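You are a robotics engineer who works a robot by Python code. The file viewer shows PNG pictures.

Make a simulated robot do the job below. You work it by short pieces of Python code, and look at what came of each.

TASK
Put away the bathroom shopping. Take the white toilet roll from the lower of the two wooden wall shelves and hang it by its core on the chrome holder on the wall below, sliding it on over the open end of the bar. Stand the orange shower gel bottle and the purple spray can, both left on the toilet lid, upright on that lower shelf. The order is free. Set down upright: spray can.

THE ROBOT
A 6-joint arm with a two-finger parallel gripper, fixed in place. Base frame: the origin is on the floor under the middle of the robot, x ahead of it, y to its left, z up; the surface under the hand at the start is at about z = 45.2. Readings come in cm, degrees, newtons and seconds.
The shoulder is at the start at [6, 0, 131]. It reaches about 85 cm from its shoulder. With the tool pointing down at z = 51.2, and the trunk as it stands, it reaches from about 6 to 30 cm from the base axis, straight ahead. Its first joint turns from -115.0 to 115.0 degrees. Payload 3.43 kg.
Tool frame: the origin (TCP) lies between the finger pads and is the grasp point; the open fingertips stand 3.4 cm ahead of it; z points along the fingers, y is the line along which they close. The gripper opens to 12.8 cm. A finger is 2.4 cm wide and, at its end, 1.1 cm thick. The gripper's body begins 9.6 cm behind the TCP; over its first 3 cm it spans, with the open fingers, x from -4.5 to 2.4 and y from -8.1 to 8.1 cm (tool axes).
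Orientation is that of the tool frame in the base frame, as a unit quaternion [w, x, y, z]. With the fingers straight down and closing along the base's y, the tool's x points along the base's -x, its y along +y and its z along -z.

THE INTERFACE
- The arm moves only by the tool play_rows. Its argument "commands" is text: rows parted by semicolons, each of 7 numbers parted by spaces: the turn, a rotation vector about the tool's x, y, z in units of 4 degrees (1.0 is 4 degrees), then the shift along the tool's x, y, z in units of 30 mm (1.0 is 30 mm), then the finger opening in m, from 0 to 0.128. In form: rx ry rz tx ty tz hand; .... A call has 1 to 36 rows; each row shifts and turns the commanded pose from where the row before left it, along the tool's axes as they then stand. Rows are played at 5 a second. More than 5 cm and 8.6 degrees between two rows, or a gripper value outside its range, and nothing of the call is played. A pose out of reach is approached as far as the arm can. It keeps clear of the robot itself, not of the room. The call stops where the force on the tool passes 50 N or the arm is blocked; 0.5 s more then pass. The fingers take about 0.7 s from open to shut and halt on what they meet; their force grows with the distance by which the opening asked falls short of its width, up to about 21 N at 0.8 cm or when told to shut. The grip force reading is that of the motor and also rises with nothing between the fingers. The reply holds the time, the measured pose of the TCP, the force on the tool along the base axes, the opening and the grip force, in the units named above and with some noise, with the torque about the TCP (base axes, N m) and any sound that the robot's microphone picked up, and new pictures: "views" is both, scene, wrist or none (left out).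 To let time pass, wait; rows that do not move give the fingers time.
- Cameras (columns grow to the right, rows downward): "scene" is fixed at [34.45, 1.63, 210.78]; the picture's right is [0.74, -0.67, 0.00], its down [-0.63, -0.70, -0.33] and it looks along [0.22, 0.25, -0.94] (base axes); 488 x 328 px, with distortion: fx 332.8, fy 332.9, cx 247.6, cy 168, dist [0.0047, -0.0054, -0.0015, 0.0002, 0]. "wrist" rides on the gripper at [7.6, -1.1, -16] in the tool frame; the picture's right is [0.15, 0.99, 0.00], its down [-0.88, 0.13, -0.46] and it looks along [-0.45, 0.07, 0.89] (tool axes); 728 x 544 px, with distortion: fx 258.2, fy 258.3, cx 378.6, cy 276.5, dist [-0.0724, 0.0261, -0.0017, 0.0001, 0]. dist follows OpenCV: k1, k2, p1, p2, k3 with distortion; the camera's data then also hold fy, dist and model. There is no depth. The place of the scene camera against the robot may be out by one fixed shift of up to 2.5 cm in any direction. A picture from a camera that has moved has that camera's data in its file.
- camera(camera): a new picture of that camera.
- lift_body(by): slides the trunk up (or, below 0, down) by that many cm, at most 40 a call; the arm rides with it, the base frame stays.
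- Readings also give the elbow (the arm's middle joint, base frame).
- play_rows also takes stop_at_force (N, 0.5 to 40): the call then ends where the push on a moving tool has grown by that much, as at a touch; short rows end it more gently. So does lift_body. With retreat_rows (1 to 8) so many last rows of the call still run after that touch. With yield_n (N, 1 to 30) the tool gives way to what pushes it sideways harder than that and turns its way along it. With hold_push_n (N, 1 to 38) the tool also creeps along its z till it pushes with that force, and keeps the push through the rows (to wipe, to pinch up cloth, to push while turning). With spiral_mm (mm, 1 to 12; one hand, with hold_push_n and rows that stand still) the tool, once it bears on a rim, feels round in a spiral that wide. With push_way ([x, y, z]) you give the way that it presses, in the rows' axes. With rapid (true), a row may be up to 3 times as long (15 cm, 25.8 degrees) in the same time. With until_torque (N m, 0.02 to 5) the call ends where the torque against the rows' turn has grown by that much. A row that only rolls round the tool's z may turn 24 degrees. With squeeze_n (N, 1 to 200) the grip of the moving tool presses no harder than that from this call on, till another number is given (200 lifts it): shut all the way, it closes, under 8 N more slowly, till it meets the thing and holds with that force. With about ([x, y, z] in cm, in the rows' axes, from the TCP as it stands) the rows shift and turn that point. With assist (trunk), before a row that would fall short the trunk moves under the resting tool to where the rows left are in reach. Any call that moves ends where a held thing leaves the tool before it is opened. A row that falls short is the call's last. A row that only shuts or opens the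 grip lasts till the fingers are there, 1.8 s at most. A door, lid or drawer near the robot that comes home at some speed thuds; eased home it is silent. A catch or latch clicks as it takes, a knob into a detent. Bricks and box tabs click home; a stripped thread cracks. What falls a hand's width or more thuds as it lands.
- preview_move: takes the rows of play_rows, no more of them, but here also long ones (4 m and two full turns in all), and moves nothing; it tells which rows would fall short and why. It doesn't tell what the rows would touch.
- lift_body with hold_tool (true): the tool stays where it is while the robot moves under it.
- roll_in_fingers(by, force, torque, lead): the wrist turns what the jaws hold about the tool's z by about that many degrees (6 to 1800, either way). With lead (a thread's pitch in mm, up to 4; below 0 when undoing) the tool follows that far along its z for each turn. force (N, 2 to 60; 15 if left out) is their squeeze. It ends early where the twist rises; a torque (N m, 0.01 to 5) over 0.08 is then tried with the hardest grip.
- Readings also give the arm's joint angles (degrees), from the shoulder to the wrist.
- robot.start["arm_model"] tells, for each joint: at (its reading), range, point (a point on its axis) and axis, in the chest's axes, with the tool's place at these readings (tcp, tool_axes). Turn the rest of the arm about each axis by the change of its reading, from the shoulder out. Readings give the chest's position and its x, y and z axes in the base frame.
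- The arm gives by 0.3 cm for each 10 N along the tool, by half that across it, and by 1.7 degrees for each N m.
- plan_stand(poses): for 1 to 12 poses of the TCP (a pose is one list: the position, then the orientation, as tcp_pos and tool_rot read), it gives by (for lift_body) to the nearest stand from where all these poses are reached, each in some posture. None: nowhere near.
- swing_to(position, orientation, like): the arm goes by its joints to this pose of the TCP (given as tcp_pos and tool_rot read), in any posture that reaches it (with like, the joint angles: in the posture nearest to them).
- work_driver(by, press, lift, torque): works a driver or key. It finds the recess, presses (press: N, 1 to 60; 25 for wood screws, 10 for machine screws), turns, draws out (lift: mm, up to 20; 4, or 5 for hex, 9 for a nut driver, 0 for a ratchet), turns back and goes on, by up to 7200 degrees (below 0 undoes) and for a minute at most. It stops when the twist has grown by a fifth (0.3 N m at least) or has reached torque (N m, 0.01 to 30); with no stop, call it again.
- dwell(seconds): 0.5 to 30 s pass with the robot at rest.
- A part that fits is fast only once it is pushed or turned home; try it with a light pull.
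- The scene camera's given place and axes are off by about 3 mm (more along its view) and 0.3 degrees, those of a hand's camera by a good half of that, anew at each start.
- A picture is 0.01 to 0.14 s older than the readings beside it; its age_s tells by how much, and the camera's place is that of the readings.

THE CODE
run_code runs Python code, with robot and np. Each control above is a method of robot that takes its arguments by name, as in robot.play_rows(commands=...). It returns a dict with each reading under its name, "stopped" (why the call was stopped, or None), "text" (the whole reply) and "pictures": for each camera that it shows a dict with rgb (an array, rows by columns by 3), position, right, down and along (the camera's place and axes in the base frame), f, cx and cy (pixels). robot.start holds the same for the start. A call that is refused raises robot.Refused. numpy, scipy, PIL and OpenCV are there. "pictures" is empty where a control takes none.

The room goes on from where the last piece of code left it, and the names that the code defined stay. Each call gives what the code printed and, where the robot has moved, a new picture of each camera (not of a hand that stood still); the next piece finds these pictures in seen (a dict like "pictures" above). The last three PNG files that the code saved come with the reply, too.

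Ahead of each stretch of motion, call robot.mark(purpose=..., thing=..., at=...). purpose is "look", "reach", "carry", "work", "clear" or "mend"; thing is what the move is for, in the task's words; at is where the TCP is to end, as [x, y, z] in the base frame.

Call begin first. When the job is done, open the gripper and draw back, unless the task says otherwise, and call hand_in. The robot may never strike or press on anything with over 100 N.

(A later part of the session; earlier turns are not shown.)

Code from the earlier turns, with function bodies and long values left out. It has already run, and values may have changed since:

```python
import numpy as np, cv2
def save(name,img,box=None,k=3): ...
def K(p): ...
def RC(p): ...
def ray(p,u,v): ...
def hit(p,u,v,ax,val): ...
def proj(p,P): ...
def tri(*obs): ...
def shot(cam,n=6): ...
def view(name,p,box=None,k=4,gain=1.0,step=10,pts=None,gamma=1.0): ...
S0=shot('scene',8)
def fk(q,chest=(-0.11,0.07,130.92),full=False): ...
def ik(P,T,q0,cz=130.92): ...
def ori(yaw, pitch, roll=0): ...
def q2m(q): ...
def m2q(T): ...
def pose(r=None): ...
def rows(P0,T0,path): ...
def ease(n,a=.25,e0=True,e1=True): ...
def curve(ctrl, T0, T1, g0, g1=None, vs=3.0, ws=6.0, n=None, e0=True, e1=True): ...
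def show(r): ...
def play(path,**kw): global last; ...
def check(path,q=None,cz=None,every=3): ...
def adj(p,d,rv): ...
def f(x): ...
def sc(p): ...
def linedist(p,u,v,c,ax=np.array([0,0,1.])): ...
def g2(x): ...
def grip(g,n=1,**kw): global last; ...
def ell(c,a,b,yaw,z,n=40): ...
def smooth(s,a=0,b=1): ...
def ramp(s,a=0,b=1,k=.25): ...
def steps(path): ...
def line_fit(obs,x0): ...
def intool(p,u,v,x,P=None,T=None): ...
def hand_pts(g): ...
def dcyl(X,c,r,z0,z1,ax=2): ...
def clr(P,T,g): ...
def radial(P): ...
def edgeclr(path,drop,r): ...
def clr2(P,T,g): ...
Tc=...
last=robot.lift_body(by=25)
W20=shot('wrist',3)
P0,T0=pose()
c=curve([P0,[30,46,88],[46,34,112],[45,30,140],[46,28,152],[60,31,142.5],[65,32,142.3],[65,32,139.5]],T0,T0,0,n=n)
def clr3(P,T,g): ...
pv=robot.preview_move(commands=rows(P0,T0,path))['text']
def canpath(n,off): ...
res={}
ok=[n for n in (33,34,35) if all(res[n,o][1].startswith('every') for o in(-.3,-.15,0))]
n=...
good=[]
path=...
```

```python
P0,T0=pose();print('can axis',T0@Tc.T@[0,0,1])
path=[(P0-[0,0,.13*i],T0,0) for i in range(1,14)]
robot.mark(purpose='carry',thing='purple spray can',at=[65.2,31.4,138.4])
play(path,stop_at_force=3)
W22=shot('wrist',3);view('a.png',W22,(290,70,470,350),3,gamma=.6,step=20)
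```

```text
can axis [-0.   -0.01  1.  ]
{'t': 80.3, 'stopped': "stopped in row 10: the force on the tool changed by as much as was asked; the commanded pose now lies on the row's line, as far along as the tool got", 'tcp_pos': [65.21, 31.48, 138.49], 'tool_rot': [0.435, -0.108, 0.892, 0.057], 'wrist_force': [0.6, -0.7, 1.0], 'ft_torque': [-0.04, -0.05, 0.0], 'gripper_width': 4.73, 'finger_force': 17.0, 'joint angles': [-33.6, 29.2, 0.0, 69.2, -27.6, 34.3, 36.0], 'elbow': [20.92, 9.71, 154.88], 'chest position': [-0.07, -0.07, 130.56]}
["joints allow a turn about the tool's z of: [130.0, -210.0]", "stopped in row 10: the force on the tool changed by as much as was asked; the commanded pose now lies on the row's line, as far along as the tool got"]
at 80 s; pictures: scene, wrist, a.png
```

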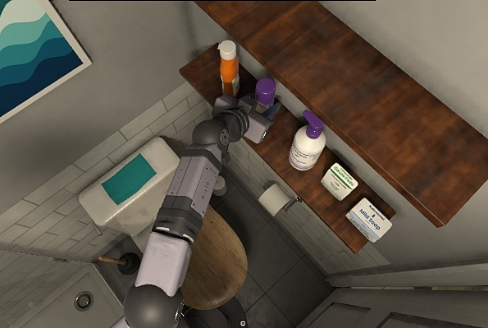

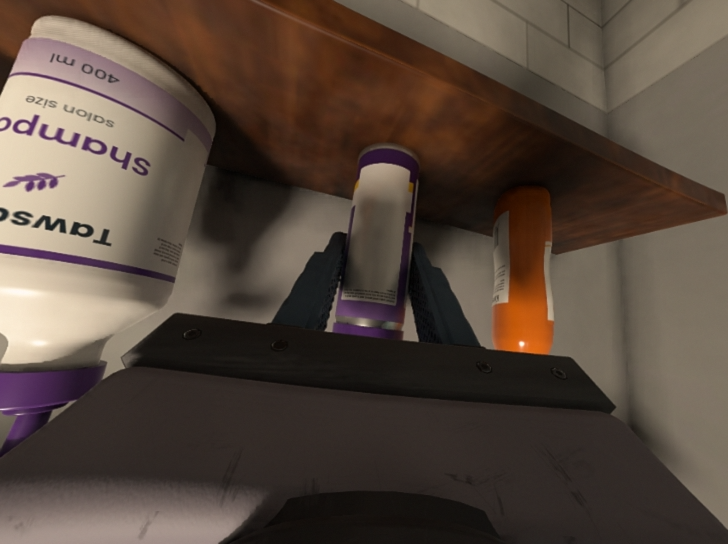

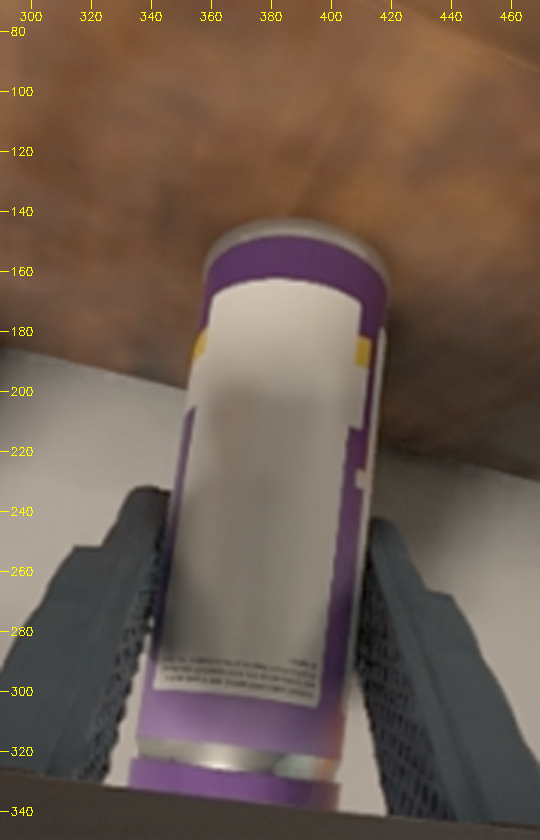

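```python
P0,T0=pose();u=T0[:,2]*[1,1,0];u/=np.linalg.norm(u)
Pa=P0-u*18+[0,0,2.5]
c=curve([P0,Pa],T0,T0,8.5,vs=2.4)
path=[(P,T,8.5+4.3*smooth((i+1)/len(c),.55,1)) for i,(P,T,g) in enumerate(c)]
cl=np.array([clr3(*p) for p in [(P0,T0,8.5)]+path]).min(0);print(cl)
pv=robot.preview_move(commands=rows(P0,T0,path))['text'];print(pv)
if cl.min()>1.5 and pv.startswith('every row'):
    robot.mark(purpose='clear',thing='purple spray can',at=list(Pa))
    grip(8.5);play(path)
SF=shot('scene',6);view('a.png',SF,(170,20,410,270),5,gamma=.7)
d=np.abs(SF['rgb'].astype(float)*S0['rgb'][:100,330:].mean()/SF['rgb'][:100,330:].mean()-S0['rgb']);save('b.png',np.clip(d*3,0,255).astype(np.uint8),k=2)
```

```text
[3.21 5.21 2.61 2.88]
every row is in reach
{'t': 80.8, 'stopped': None, 'tcp_pos': [65.21, 31.48, 138.47], 'tool_rot': [0.435, -0.108, 0.892, 0.057], 'wrist_force': [-0.7, 0.5, 0.1], 'ft_torque': [-0.01, 0.01, 0.02], 'gripper_width': 8.52, 'finger_force': 0.0, 'joint angles': [-33.6, 29.2, 0.0, 69.2, -27.6, 34.3, 36.0], 'elbow': [20.92, 9.71, 154.88], 'chest position': [-0.06, -0.07, 130.56]}
['mean force: [0.18, 0.27, 0.33]', "joints allow a turn about the tool's z of: [130.0, -210.0]"]
{'t': 83.2, 'stopped': None, 'tcp_pos': [47.73, 27.25, 141.03], 'tool_rot': [0.433, -0.106, 0.893, 0.056], 'wrist_force': [0.3, 0.2, -1.0], 'ft_torque': [0.03, 0.01, -0.02], 'gripper_width': 12.75, 'finger_force': 0.1, 'joint angles': [-44.6, -3.8, 0.0, 107.7, -42.2, 36.2, 56.8], 'elbow': [7.22, 1.14, 160.32], 'chest position': [-0.07, -0.08, 130.56]}
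["joints allow a turn about the tool's z of: [110.0, -230.0]"]
at 83 s; pictures: scene, wrist, a.png, b.png
```

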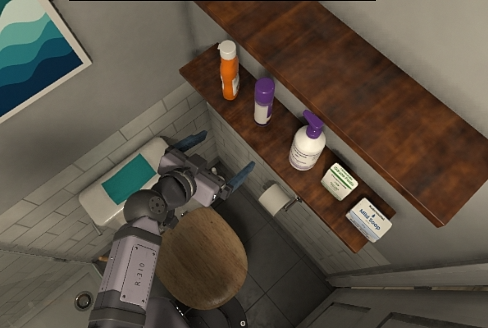

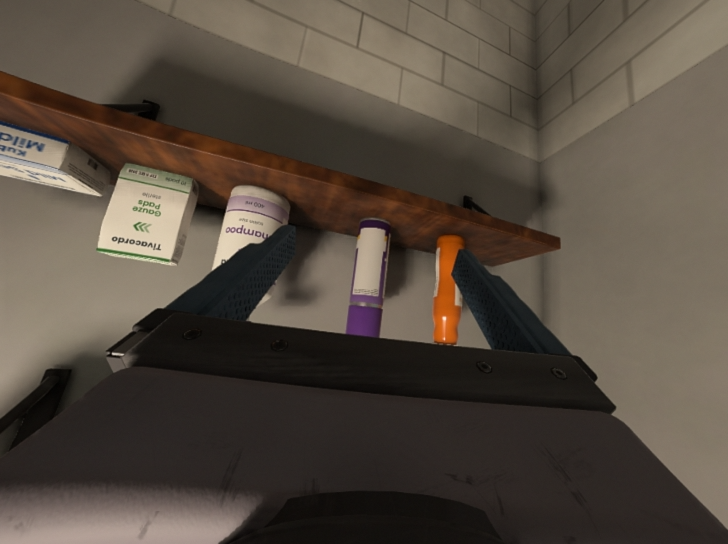

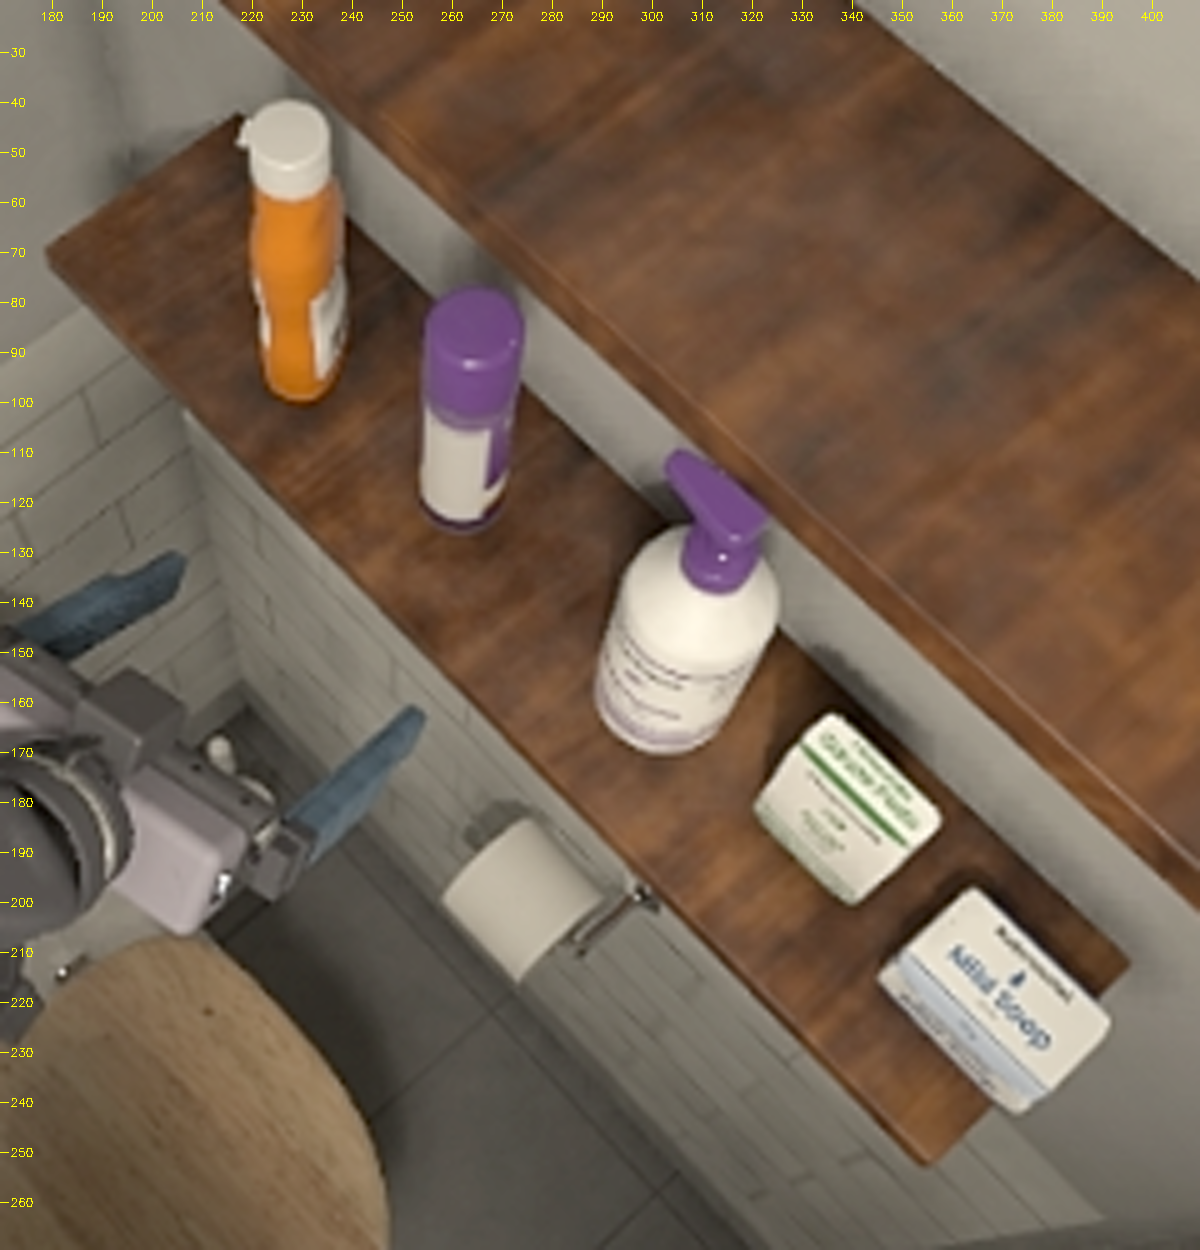

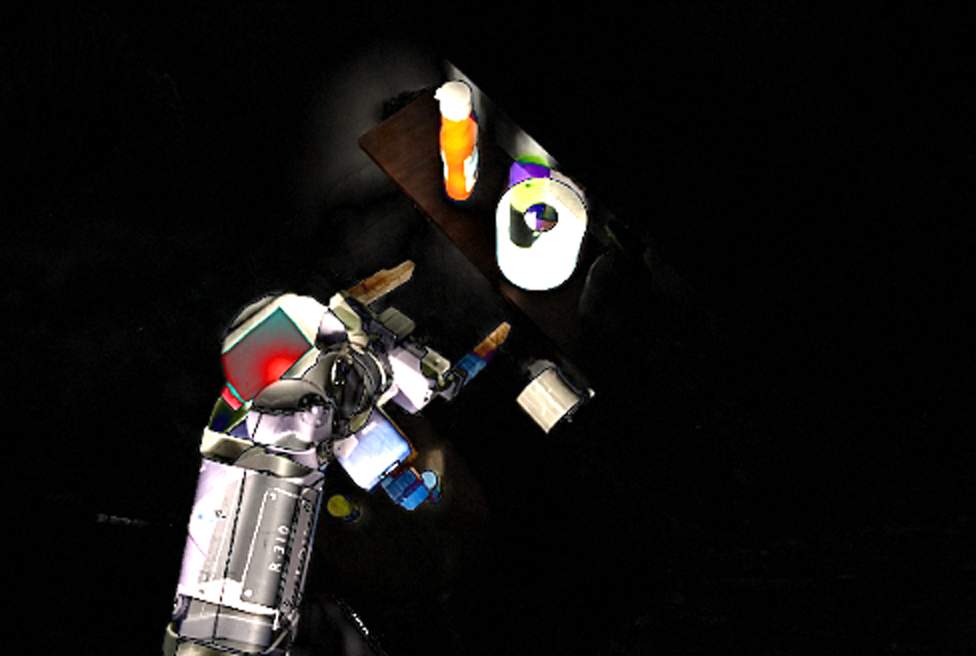

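Request:
hand_in()

```text
Handed in.
```

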